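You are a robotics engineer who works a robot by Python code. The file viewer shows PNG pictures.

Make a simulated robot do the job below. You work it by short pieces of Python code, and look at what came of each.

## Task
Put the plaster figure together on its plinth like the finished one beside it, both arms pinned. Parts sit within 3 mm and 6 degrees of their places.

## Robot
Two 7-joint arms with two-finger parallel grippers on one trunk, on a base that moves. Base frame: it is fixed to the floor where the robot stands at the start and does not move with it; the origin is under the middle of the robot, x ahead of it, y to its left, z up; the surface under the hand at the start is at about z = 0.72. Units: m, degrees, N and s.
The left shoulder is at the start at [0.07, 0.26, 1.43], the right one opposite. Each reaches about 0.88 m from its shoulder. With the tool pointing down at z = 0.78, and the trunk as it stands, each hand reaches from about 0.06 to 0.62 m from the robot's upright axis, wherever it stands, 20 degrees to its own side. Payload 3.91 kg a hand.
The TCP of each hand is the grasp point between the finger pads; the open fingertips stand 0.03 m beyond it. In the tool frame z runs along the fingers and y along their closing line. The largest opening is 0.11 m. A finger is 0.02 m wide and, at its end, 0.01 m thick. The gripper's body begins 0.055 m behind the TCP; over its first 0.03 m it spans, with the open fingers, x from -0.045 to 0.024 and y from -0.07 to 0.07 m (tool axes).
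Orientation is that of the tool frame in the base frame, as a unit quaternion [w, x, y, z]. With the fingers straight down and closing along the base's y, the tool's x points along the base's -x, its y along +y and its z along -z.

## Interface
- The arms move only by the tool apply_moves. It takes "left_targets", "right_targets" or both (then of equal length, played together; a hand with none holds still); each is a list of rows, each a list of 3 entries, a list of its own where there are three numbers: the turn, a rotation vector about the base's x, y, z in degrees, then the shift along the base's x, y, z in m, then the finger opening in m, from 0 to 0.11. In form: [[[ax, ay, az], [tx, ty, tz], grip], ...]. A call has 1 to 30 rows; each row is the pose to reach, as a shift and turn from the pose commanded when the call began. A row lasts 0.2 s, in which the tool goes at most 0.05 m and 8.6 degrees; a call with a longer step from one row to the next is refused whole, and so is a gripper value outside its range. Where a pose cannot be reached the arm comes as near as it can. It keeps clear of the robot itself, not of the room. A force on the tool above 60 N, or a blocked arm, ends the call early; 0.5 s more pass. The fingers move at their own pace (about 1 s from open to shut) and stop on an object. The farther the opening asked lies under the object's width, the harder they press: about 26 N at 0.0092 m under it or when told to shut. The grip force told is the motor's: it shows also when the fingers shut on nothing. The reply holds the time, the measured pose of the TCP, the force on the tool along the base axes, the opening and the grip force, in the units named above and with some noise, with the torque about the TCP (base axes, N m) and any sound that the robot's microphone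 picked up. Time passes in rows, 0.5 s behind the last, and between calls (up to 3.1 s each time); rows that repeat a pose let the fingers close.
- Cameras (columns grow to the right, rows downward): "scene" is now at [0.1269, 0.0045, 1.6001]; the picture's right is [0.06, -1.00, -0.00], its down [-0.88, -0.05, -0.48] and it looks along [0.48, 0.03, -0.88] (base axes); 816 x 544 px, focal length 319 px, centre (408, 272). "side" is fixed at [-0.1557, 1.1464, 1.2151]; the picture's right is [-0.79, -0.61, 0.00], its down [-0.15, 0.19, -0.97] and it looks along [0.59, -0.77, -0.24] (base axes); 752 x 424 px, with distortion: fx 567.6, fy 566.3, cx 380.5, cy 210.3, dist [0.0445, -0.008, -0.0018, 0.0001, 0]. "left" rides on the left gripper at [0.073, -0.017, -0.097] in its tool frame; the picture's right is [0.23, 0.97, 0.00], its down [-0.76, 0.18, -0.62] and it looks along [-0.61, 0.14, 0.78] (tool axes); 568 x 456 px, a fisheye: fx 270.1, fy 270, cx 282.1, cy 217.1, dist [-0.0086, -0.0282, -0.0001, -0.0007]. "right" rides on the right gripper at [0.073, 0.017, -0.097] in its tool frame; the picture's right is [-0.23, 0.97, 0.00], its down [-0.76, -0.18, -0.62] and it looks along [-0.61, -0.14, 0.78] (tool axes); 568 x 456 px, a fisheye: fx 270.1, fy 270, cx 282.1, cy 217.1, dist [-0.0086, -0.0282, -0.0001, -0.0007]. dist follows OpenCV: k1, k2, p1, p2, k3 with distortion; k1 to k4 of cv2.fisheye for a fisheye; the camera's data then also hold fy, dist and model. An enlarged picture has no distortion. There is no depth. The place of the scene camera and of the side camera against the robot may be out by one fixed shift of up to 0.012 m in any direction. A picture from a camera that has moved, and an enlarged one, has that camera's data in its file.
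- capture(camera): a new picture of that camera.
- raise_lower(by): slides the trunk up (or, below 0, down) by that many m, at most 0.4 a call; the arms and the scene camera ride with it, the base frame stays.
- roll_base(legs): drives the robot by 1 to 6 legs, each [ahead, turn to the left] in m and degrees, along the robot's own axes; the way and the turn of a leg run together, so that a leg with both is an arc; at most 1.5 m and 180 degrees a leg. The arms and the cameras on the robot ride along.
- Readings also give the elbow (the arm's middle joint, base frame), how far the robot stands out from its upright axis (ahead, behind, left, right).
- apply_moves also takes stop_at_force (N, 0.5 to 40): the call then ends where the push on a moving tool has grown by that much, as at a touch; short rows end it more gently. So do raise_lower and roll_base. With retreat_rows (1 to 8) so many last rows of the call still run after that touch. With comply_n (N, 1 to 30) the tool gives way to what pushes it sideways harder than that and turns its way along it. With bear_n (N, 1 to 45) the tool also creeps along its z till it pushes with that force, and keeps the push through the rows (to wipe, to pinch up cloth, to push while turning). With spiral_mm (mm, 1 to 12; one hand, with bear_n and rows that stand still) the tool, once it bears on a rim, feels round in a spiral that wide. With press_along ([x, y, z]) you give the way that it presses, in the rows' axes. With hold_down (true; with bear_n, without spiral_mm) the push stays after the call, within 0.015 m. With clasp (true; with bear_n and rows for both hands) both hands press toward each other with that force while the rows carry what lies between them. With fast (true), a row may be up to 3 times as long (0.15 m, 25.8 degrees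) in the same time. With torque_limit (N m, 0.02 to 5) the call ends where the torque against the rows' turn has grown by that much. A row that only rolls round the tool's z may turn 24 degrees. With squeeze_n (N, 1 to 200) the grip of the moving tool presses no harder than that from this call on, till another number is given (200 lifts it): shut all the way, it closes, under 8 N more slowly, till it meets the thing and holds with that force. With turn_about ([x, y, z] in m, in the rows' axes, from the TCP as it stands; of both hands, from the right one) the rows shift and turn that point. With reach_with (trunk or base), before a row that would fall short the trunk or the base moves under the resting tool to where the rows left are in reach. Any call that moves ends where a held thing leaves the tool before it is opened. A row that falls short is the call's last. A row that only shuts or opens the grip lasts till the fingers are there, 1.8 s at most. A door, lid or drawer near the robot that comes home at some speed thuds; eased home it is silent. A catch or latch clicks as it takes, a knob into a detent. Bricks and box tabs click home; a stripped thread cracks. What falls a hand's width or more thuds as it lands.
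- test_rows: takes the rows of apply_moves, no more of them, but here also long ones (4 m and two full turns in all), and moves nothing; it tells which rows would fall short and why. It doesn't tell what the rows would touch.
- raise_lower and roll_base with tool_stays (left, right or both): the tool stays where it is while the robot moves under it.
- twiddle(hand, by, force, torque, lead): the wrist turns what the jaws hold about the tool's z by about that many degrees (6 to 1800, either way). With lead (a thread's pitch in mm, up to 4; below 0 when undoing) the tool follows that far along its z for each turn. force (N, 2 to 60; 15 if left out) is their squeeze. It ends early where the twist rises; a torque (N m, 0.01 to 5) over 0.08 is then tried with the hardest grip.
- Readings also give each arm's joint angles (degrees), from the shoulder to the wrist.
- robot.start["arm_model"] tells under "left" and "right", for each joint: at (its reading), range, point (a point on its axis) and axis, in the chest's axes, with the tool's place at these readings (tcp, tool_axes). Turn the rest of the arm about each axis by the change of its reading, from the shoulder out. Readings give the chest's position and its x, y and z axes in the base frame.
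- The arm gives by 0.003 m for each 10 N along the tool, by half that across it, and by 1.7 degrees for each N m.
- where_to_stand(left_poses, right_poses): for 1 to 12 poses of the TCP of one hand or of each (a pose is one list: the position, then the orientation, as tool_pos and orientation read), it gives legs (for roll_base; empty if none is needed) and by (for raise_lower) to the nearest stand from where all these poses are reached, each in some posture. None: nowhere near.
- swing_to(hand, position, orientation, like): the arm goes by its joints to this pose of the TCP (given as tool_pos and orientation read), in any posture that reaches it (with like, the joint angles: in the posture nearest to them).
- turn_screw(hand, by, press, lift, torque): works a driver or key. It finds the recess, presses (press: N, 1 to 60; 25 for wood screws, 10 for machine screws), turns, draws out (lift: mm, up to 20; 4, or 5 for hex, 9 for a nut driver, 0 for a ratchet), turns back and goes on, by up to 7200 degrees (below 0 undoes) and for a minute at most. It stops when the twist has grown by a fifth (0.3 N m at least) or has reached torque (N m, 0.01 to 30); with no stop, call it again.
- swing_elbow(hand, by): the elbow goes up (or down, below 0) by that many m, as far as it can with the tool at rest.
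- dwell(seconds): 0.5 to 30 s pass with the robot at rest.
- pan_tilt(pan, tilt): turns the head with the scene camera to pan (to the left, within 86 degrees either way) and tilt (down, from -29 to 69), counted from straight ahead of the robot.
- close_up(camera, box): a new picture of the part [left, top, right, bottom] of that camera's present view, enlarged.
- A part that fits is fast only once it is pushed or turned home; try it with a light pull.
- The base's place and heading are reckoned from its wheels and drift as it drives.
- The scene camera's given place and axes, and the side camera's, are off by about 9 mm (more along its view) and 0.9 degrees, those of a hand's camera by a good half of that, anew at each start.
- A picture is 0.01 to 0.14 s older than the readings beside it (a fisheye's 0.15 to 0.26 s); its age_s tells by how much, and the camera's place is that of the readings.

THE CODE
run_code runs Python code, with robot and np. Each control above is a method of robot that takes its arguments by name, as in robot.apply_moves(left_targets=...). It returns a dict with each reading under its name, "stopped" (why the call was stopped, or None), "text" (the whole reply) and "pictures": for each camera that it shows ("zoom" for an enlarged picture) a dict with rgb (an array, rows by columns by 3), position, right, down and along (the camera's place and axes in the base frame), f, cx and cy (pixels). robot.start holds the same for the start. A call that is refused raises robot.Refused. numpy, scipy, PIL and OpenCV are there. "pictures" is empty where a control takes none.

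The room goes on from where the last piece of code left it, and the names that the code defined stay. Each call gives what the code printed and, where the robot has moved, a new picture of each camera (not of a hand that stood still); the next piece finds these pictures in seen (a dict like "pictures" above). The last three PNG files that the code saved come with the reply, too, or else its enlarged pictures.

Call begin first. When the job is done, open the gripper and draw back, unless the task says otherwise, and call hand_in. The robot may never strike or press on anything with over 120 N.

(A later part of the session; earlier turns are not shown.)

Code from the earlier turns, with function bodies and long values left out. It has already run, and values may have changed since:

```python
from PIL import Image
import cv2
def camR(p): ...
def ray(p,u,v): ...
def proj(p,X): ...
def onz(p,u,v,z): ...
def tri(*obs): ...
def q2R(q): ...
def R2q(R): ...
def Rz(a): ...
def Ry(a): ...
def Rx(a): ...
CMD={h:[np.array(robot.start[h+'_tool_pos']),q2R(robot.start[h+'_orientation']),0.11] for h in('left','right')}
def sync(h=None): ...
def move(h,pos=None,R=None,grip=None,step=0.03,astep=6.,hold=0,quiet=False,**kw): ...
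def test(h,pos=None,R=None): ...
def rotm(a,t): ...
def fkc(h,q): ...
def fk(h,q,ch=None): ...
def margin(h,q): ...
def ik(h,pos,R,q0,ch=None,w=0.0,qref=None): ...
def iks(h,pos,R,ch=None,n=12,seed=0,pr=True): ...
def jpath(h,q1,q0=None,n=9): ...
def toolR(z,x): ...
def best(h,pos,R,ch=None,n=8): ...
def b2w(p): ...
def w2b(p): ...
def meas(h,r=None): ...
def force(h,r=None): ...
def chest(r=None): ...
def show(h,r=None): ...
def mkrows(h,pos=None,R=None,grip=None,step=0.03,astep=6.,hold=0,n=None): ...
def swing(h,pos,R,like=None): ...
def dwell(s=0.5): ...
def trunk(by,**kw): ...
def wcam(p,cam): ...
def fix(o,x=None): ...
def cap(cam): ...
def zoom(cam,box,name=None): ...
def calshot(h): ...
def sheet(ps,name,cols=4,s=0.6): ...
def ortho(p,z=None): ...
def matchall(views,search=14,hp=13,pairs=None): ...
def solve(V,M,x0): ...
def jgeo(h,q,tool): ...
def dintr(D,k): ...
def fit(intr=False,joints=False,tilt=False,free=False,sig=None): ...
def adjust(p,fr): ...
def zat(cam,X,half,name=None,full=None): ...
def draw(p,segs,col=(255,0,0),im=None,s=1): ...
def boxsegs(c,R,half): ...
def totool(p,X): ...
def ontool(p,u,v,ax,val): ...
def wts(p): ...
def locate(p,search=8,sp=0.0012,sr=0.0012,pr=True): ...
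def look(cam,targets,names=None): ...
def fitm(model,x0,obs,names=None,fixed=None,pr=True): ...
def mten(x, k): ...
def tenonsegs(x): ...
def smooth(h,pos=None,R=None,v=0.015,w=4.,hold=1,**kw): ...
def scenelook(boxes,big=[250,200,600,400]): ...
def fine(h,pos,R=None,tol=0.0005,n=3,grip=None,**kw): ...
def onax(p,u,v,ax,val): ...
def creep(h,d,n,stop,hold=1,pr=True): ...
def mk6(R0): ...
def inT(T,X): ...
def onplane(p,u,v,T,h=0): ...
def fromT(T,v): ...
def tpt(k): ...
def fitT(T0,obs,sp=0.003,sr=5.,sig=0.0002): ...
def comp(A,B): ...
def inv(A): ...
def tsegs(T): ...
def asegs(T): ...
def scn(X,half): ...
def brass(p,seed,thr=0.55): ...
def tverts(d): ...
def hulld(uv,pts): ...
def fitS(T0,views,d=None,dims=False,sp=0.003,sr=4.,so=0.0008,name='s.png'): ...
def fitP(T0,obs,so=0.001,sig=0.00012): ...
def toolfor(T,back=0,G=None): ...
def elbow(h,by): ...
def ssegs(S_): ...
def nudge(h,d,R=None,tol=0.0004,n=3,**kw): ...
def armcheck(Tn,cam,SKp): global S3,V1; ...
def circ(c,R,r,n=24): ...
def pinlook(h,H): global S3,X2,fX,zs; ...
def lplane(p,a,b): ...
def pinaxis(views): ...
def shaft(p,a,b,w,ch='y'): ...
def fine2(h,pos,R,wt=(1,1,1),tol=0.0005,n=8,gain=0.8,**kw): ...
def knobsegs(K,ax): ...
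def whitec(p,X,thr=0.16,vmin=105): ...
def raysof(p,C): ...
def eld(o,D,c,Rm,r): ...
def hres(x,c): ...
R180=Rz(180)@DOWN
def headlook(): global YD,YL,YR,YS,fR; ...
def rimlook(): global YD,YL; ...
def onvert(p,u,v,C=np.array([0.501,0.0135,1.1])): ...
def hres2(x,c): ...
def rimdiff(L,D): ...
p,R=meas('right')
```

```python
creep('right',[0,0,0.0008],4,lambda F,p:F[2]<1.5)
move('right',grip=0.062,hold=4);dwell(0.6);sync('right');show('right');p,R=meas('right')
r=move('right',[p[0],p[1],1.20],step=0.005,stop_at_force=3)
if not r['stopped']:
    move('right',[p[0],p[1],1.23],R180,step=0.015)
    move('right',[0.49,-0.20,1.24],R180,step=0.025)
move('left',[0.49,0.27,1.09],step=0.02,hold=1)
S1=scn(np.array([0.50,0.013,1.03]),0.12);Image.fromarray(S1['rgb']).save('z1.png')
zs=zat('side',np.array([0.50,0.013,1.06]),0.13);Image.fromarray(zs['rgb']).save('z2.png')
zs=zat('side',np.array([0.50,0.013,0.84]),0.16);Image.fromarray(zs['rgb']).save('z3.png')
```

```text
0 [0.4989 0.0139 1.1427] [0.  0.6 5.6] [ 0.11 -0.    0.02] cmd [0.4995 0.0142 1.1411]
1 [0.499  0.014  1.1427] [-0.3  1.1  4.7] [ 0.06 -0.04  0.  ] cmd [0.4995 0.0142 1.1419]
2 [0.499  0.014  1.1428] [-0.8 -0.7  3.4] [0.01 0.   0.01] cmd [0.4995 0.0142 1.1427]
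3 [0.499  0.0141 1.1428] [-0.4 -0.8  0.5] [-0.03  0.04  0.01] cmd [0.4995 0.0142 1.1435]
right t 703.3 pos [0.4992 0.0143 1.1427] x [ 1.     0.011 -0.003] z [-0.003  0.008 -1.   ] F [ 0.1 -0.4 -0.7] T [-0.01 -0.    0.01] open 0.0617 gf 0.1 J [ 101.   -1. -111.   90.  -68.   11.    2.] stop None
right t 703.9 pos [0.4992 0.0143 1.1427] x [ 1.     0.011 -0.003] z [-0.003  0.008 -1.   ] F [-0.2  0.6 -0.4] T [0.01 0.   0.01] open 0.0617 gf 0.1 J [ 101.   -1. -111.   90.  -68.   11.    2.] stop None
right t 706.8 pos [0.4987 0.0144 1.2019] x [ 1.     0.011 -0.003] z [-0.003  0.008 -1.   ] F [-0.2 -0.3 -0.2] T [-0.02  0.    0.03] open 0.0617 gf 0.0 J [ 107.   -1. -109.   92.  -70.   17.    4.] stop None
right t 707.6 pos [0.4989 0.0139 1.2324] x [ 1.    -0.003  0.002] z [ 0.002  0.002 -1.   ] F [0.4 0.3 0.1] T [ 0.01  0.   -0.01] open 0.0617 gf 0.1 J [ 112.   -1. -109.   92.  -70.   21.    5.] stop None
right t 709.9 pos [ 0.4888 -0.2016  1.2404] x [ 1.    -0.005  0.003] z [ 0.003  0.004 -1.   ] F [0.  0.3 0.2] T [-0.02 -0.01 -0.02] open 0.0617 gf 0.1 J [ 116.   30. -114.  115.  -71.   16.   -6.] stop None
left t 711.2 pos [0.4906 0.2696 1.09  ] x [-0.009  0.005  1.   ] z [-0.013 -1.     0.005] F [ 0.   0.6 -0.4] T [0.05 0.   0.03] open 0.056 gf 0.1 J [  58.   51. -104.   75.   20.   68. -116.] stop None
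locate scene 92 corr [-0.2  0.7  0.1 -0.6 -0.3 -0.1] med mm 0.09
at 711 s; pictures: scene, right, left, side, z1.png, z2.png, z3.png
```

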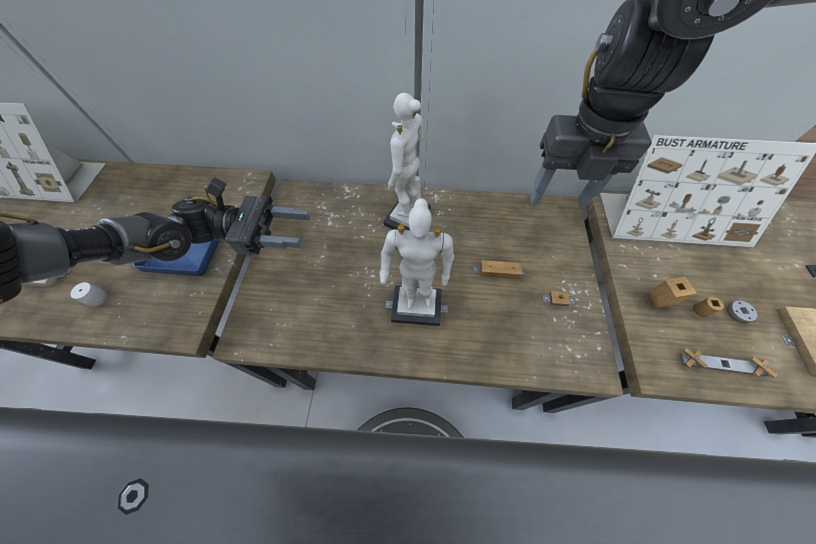

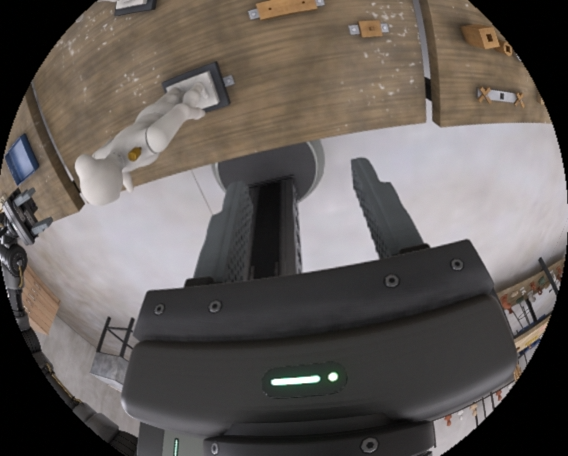

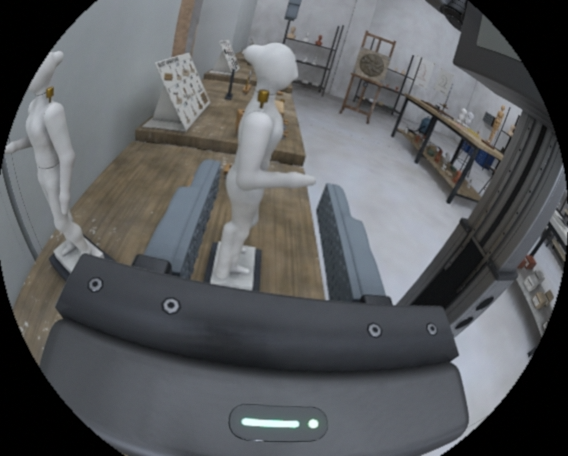

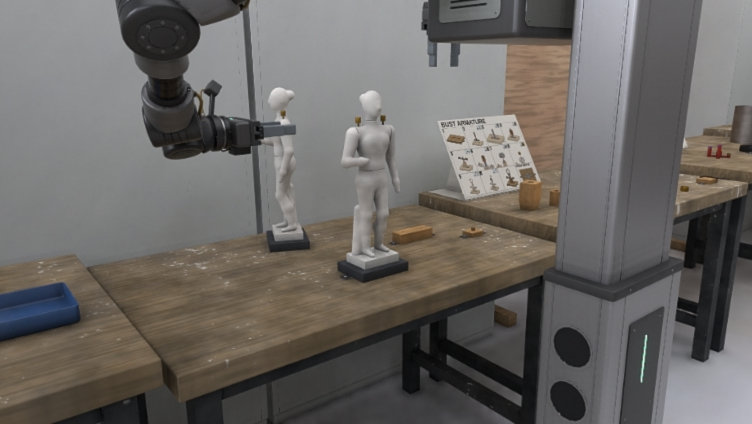

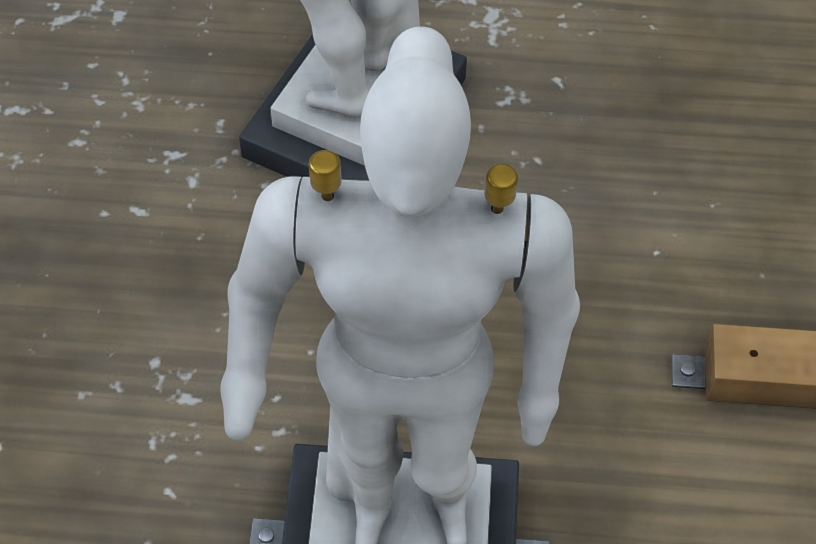

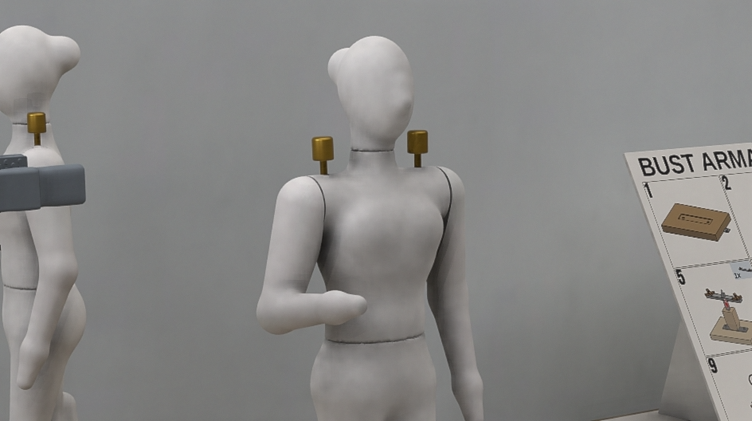

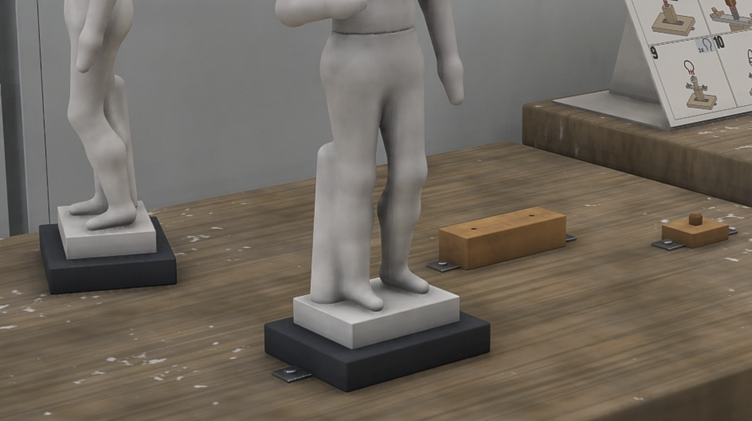

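```python
A0=zat('side',np.array([0.50,0.013,1.02]),0.15)
sync('left');p,R=meas('left')
Rl=Rz(25)@R
print(test('left',[0.52,0.36,1.13],Rl)['text'])
move('left',[0.52,0.36,1.13],Rl,step=0.02,astep=4,hold=1)
dwell(20)
A1=zat('side',np.array([0.50,0.013,1.02]),0.15)
print('change',np.abs(cv2.GaussianBlur(A0['rgb'].astype(float),(0,0),1.5)-cv2.GaussianBlur(A1['rgb'].astype(float),(0,0),1.5))[:,250:520].max())
B1=zat('side',np.array([0.83,0.07,1.02]),0.15)
fL,(L1,L2)=look('left',[(np.array([0.48,0.03,1.03]),0.13),(np.array([0.84,0.09,1.03]),0.13)])
sheet([A1,L1,B1,L2],'s.png',cols=2,s=1)
```

```text
every row is in reach
every row is in reach
left t 713.0 pos [0.5191 0.3588 1.1269] x [-0.01   0.003  1.   ] z [ 0.406 -0.914  0.007] F [ 0.  -0.4 -0.3] T [-0.01  0.01  0.03] open 0.056 gf 0.1 J [  50.   64.  -93.   83.   27.   52. -109.] stop None
change 17.556622470294627
locate: few 0
at 733 s; pictures: scene, left, side, s.png
```

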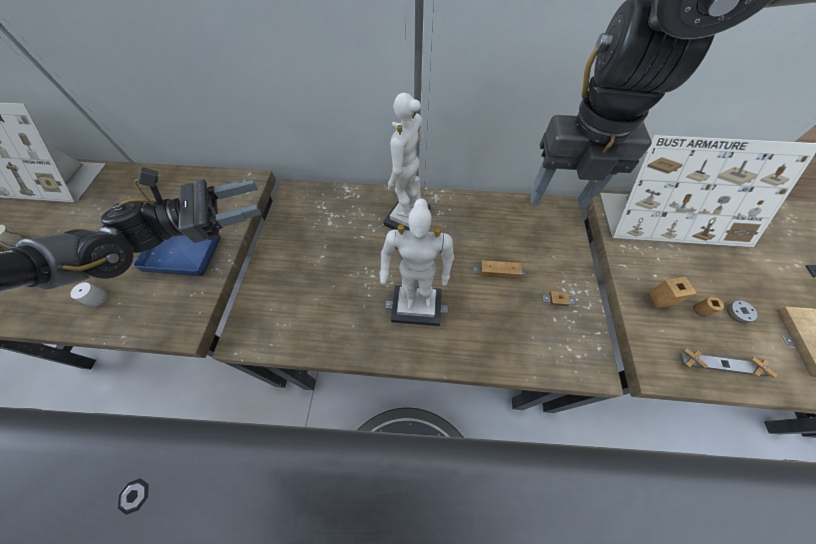

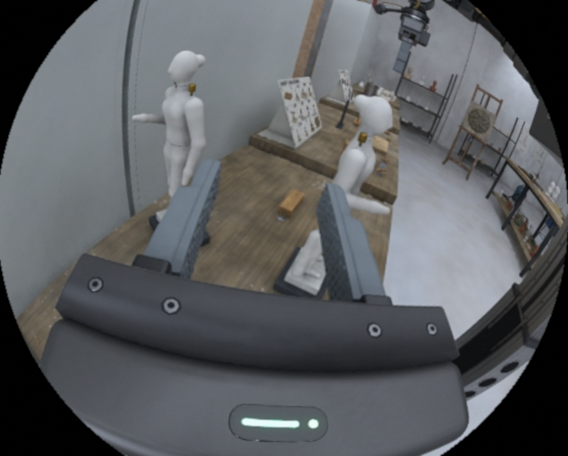

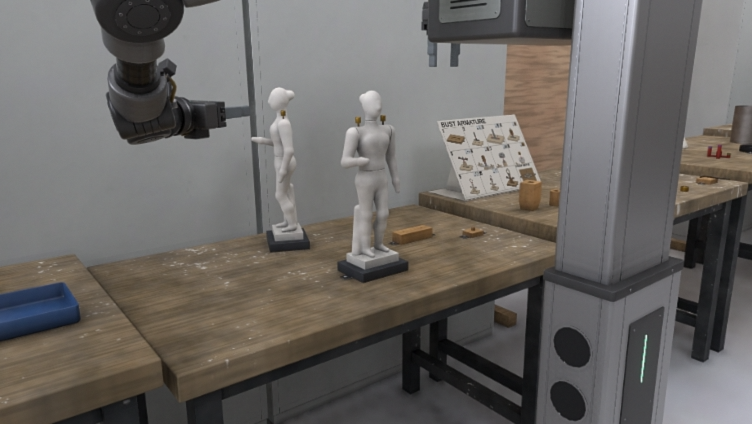

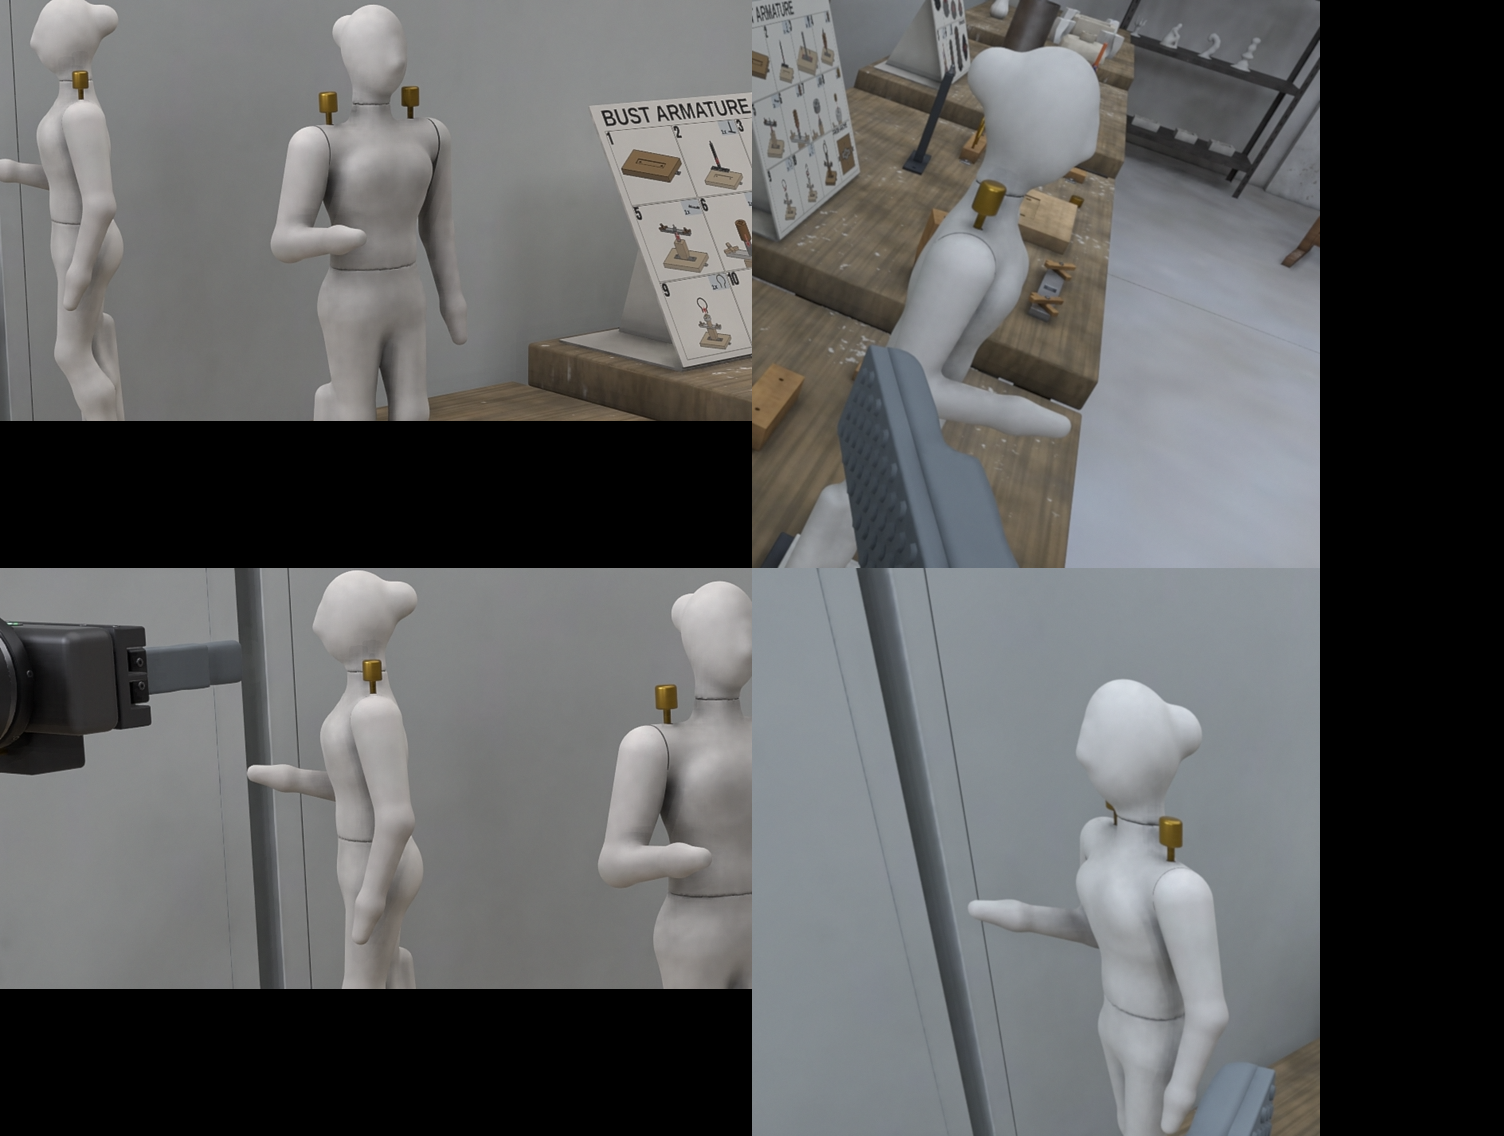

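```python
def t(n,*o):
    X,e=tri(*o);print(n,X,e);return X
rp=t('ref pin top',(B1,372,94),(L2,419,252));rh=t('ref bent tip',(B1,255,205),(L2,224,340));rs=t('ref straight tip',(B1,361,367),(L2,419,557));rt=t('ref head top',(B1,357,3),(L2,371,114))
mp=t('pin top',(A1,328,93),(L1,241,186));mh=t('bent tip',(A1,358,238),(L1,310,426));mt=t('head top',(A1,374,5),(L1,304,50))
print('ref: bent tip below pin',(rp-rh)[2],'head above pin',(rt-rp)[2],'straight tip below pin',(rp-rs)[2])
print('mine: bent tip below pin',(mp-mh)[2],'head above pin',(mt-mp)[2])
S2=scn(np.array([0.50,0.013,1.03]),0.12)
print(tri((S2,238,428),(A1,358,238)),tri((S2,534,436),(A1,460,336)),tri((S2,324,162),(A1,328,93)),tri((S2,502,176),(A1,410,88)))
sheet([S2,zat('side',np.array([0.501,0.0135,1.10]),0.07),zat('side',np.array([0.83,0.07,1.10]),0.07),zat('side',np.array([0.50,0.013,0.76]),0.08)],'s.png',cols=2,s=1)
```

```text
ref pin top [0.7961 0.0869 1.102 ] [0.0003 0.0003]
ref bent tip [0.9236 0.117  1.0174] [0.0001 0.0001]
ref straight tip [0.7724 0.1164 0.9222] [0.0004 0.0004]
ref head top [0.8388 0.0732 1.1591] [0.0017 0.0017]
pin top [0.5035 0.0513 1.1022] [0.002 0.002]
bent tip [0.4252 0.0834 1.0152] [0.0013 0.0013]
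head top [0.5032 0.0115 1.1598] [0.0028 0.0028]
ref: bent tip below pin 0.08462490308163884 head above pin 0.05705946571848397 straight tip below pin 0.17984828900388838
mine: bent tip below pin 0.0870249199590909 head above pin 0.05763324821265203
locate scene 96 corr [-0.1  0.8  0.1 -0.8 -0.2 -0.2] med mm 0.09
(array([0.4261, 0.081 , 1.0156]), array([0.001, 0.001])) (array([ 0.4812, -0.0513,  0.9229]), array([0.0009, 0.0009])) (array([0.5031, 0.0497, 1.1035]), array([0.0013, 0.0013])) (array([ 0.5022, -0.0212,  1.1034]), array([0.0014, 0.0014]))
at 733 s; pictures: s.png
```

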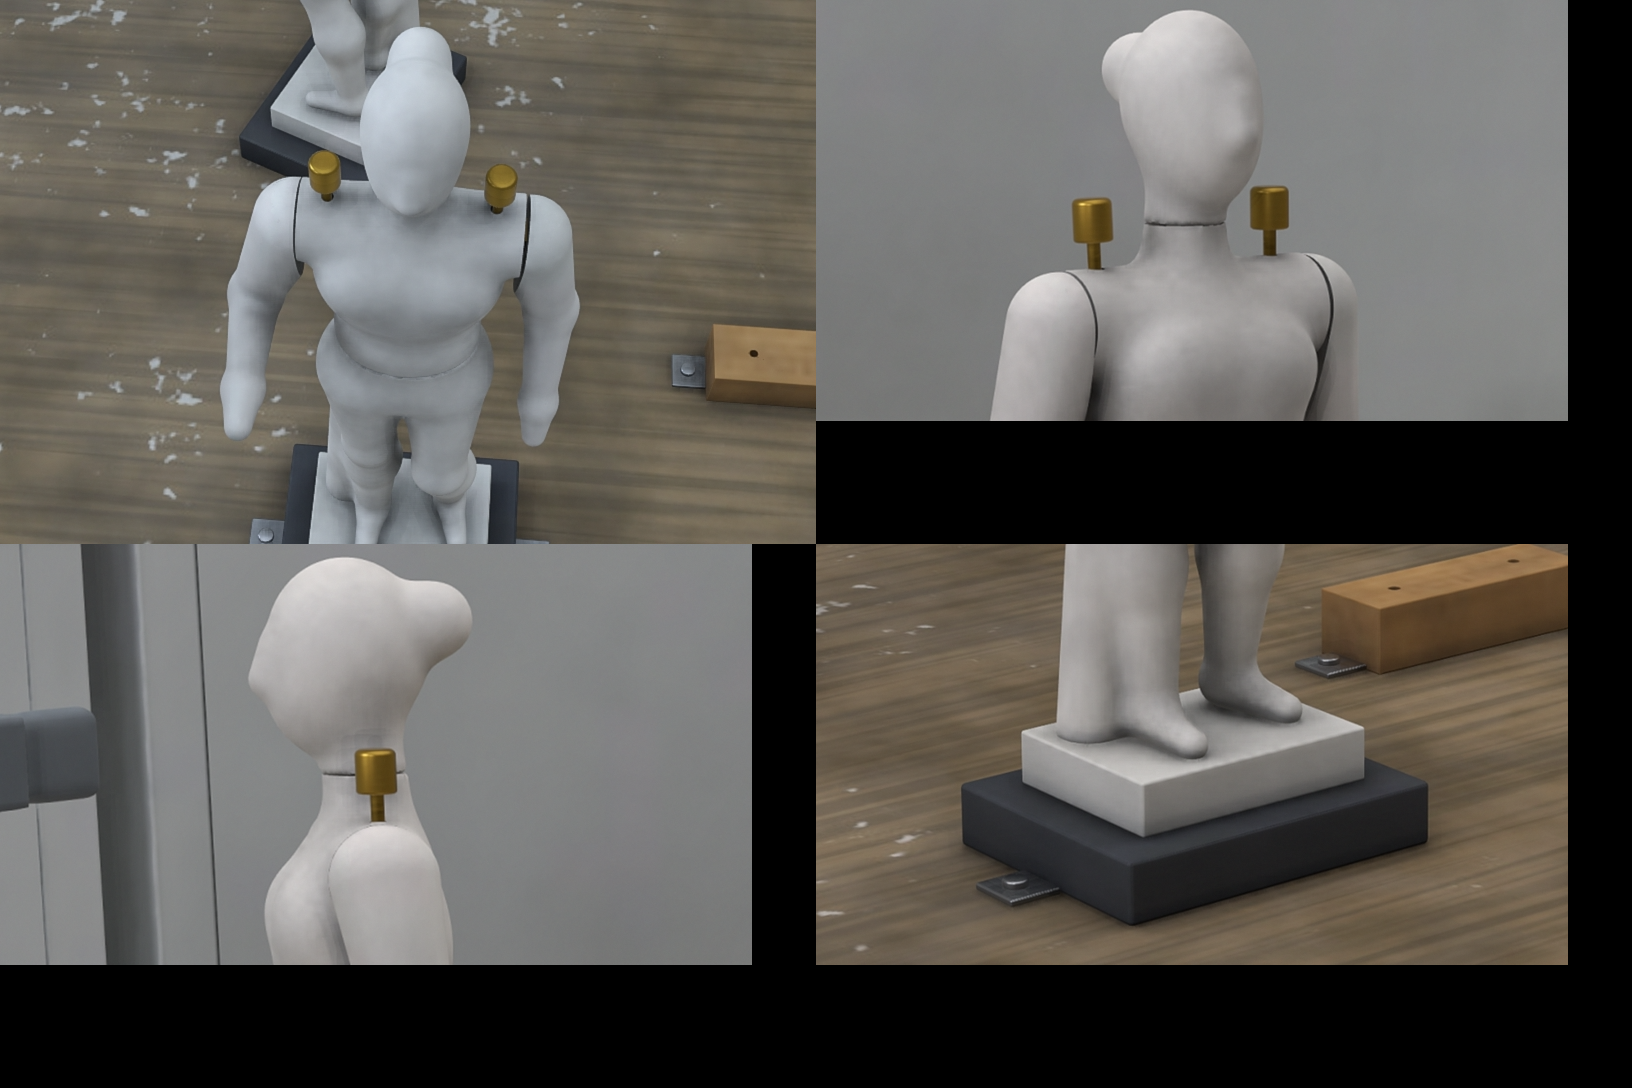

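```python
move('right',[0.45,-0.32,1.22],R180,grip=0.09,step=0.025,hold=1)
move('left',[0.48,0.40,1.15],grip=0.09,step=0.02,hold=1)
dwell(2)
A2=zat('side',np.array([0.50,0.013,0.94]),0.27);Image.fromarray(A2['rgb']).save('z1.png')
```

```text
right t 734.7 pos [ 0.4501 -0.3197  1.2196] x [ 1.    -0.003  0.004] z [ 0.004  0.002 -1.   ] F [-0.1 -0.9  0.3] T [ 0.04 -0.02 -0.02] open 0.09 gf 0.0 J [ 118.   49. -120.  124.  -74.   11.  -17.] stop None
left t 735.9 pos [0.4783 0.3984 1.1474] x [-0.007  0.002  1.   ] z [ 0.406 -0.914  0.004] F [ 0.2 -0.  -0.1] T [-0.02  0.06  0.01] open 0.0898 gf 0.1 J [  48.   72.  -92.   87.   29.   55. -108.] stop None
at 738 s; pictures: scene, right, left, side, z1.png
```

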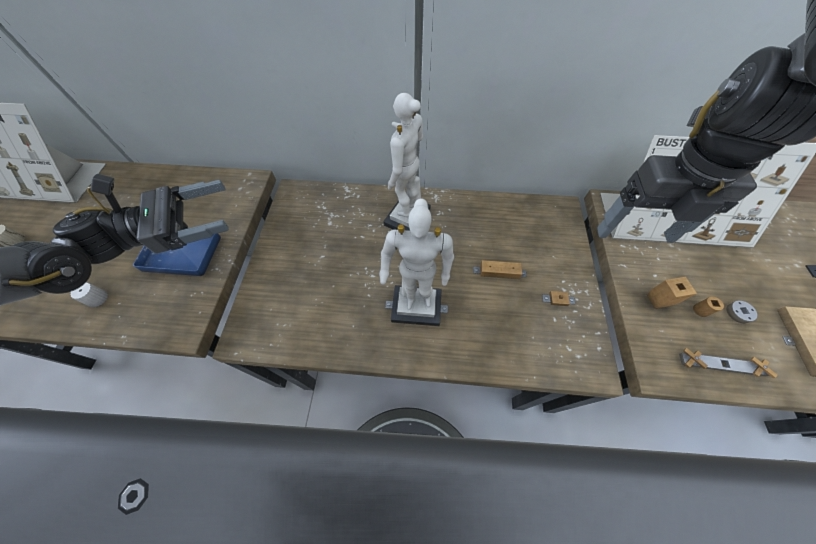

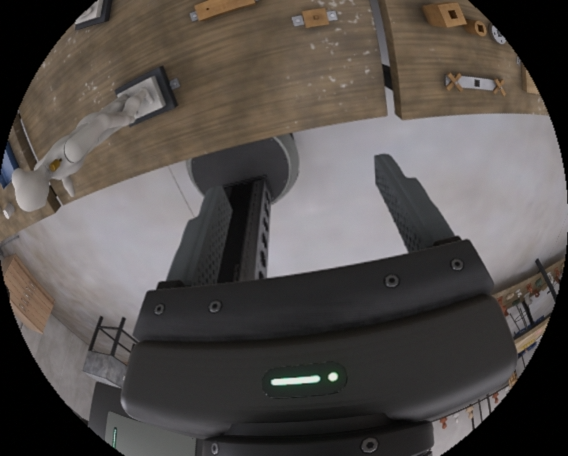

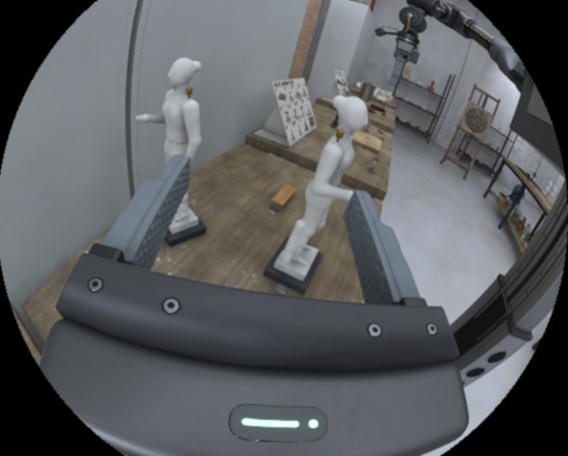

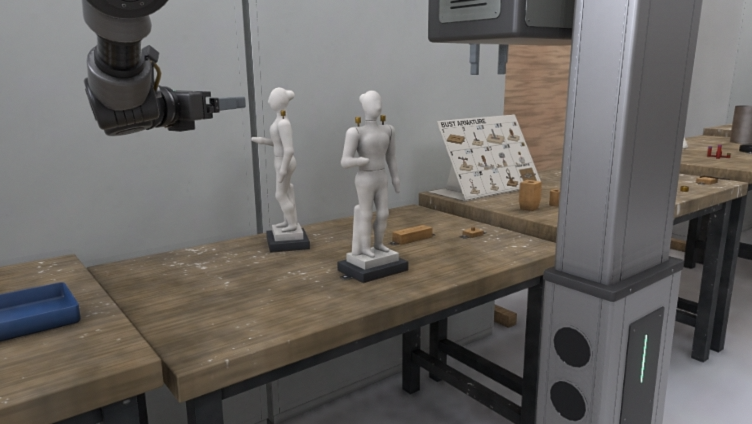

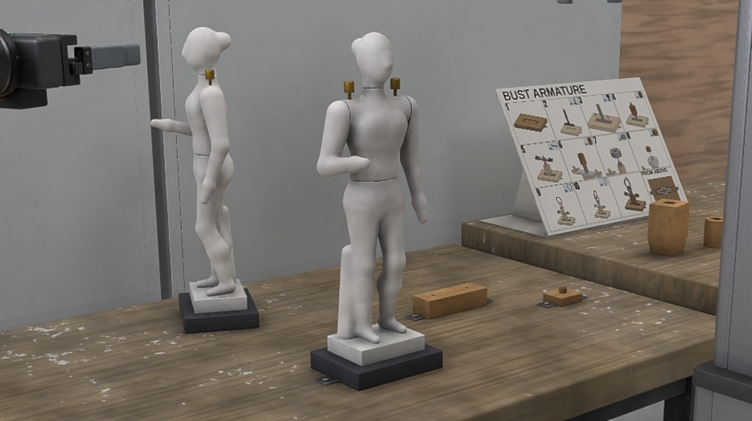

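Request:
hand_in()

```text
Handed in.
```

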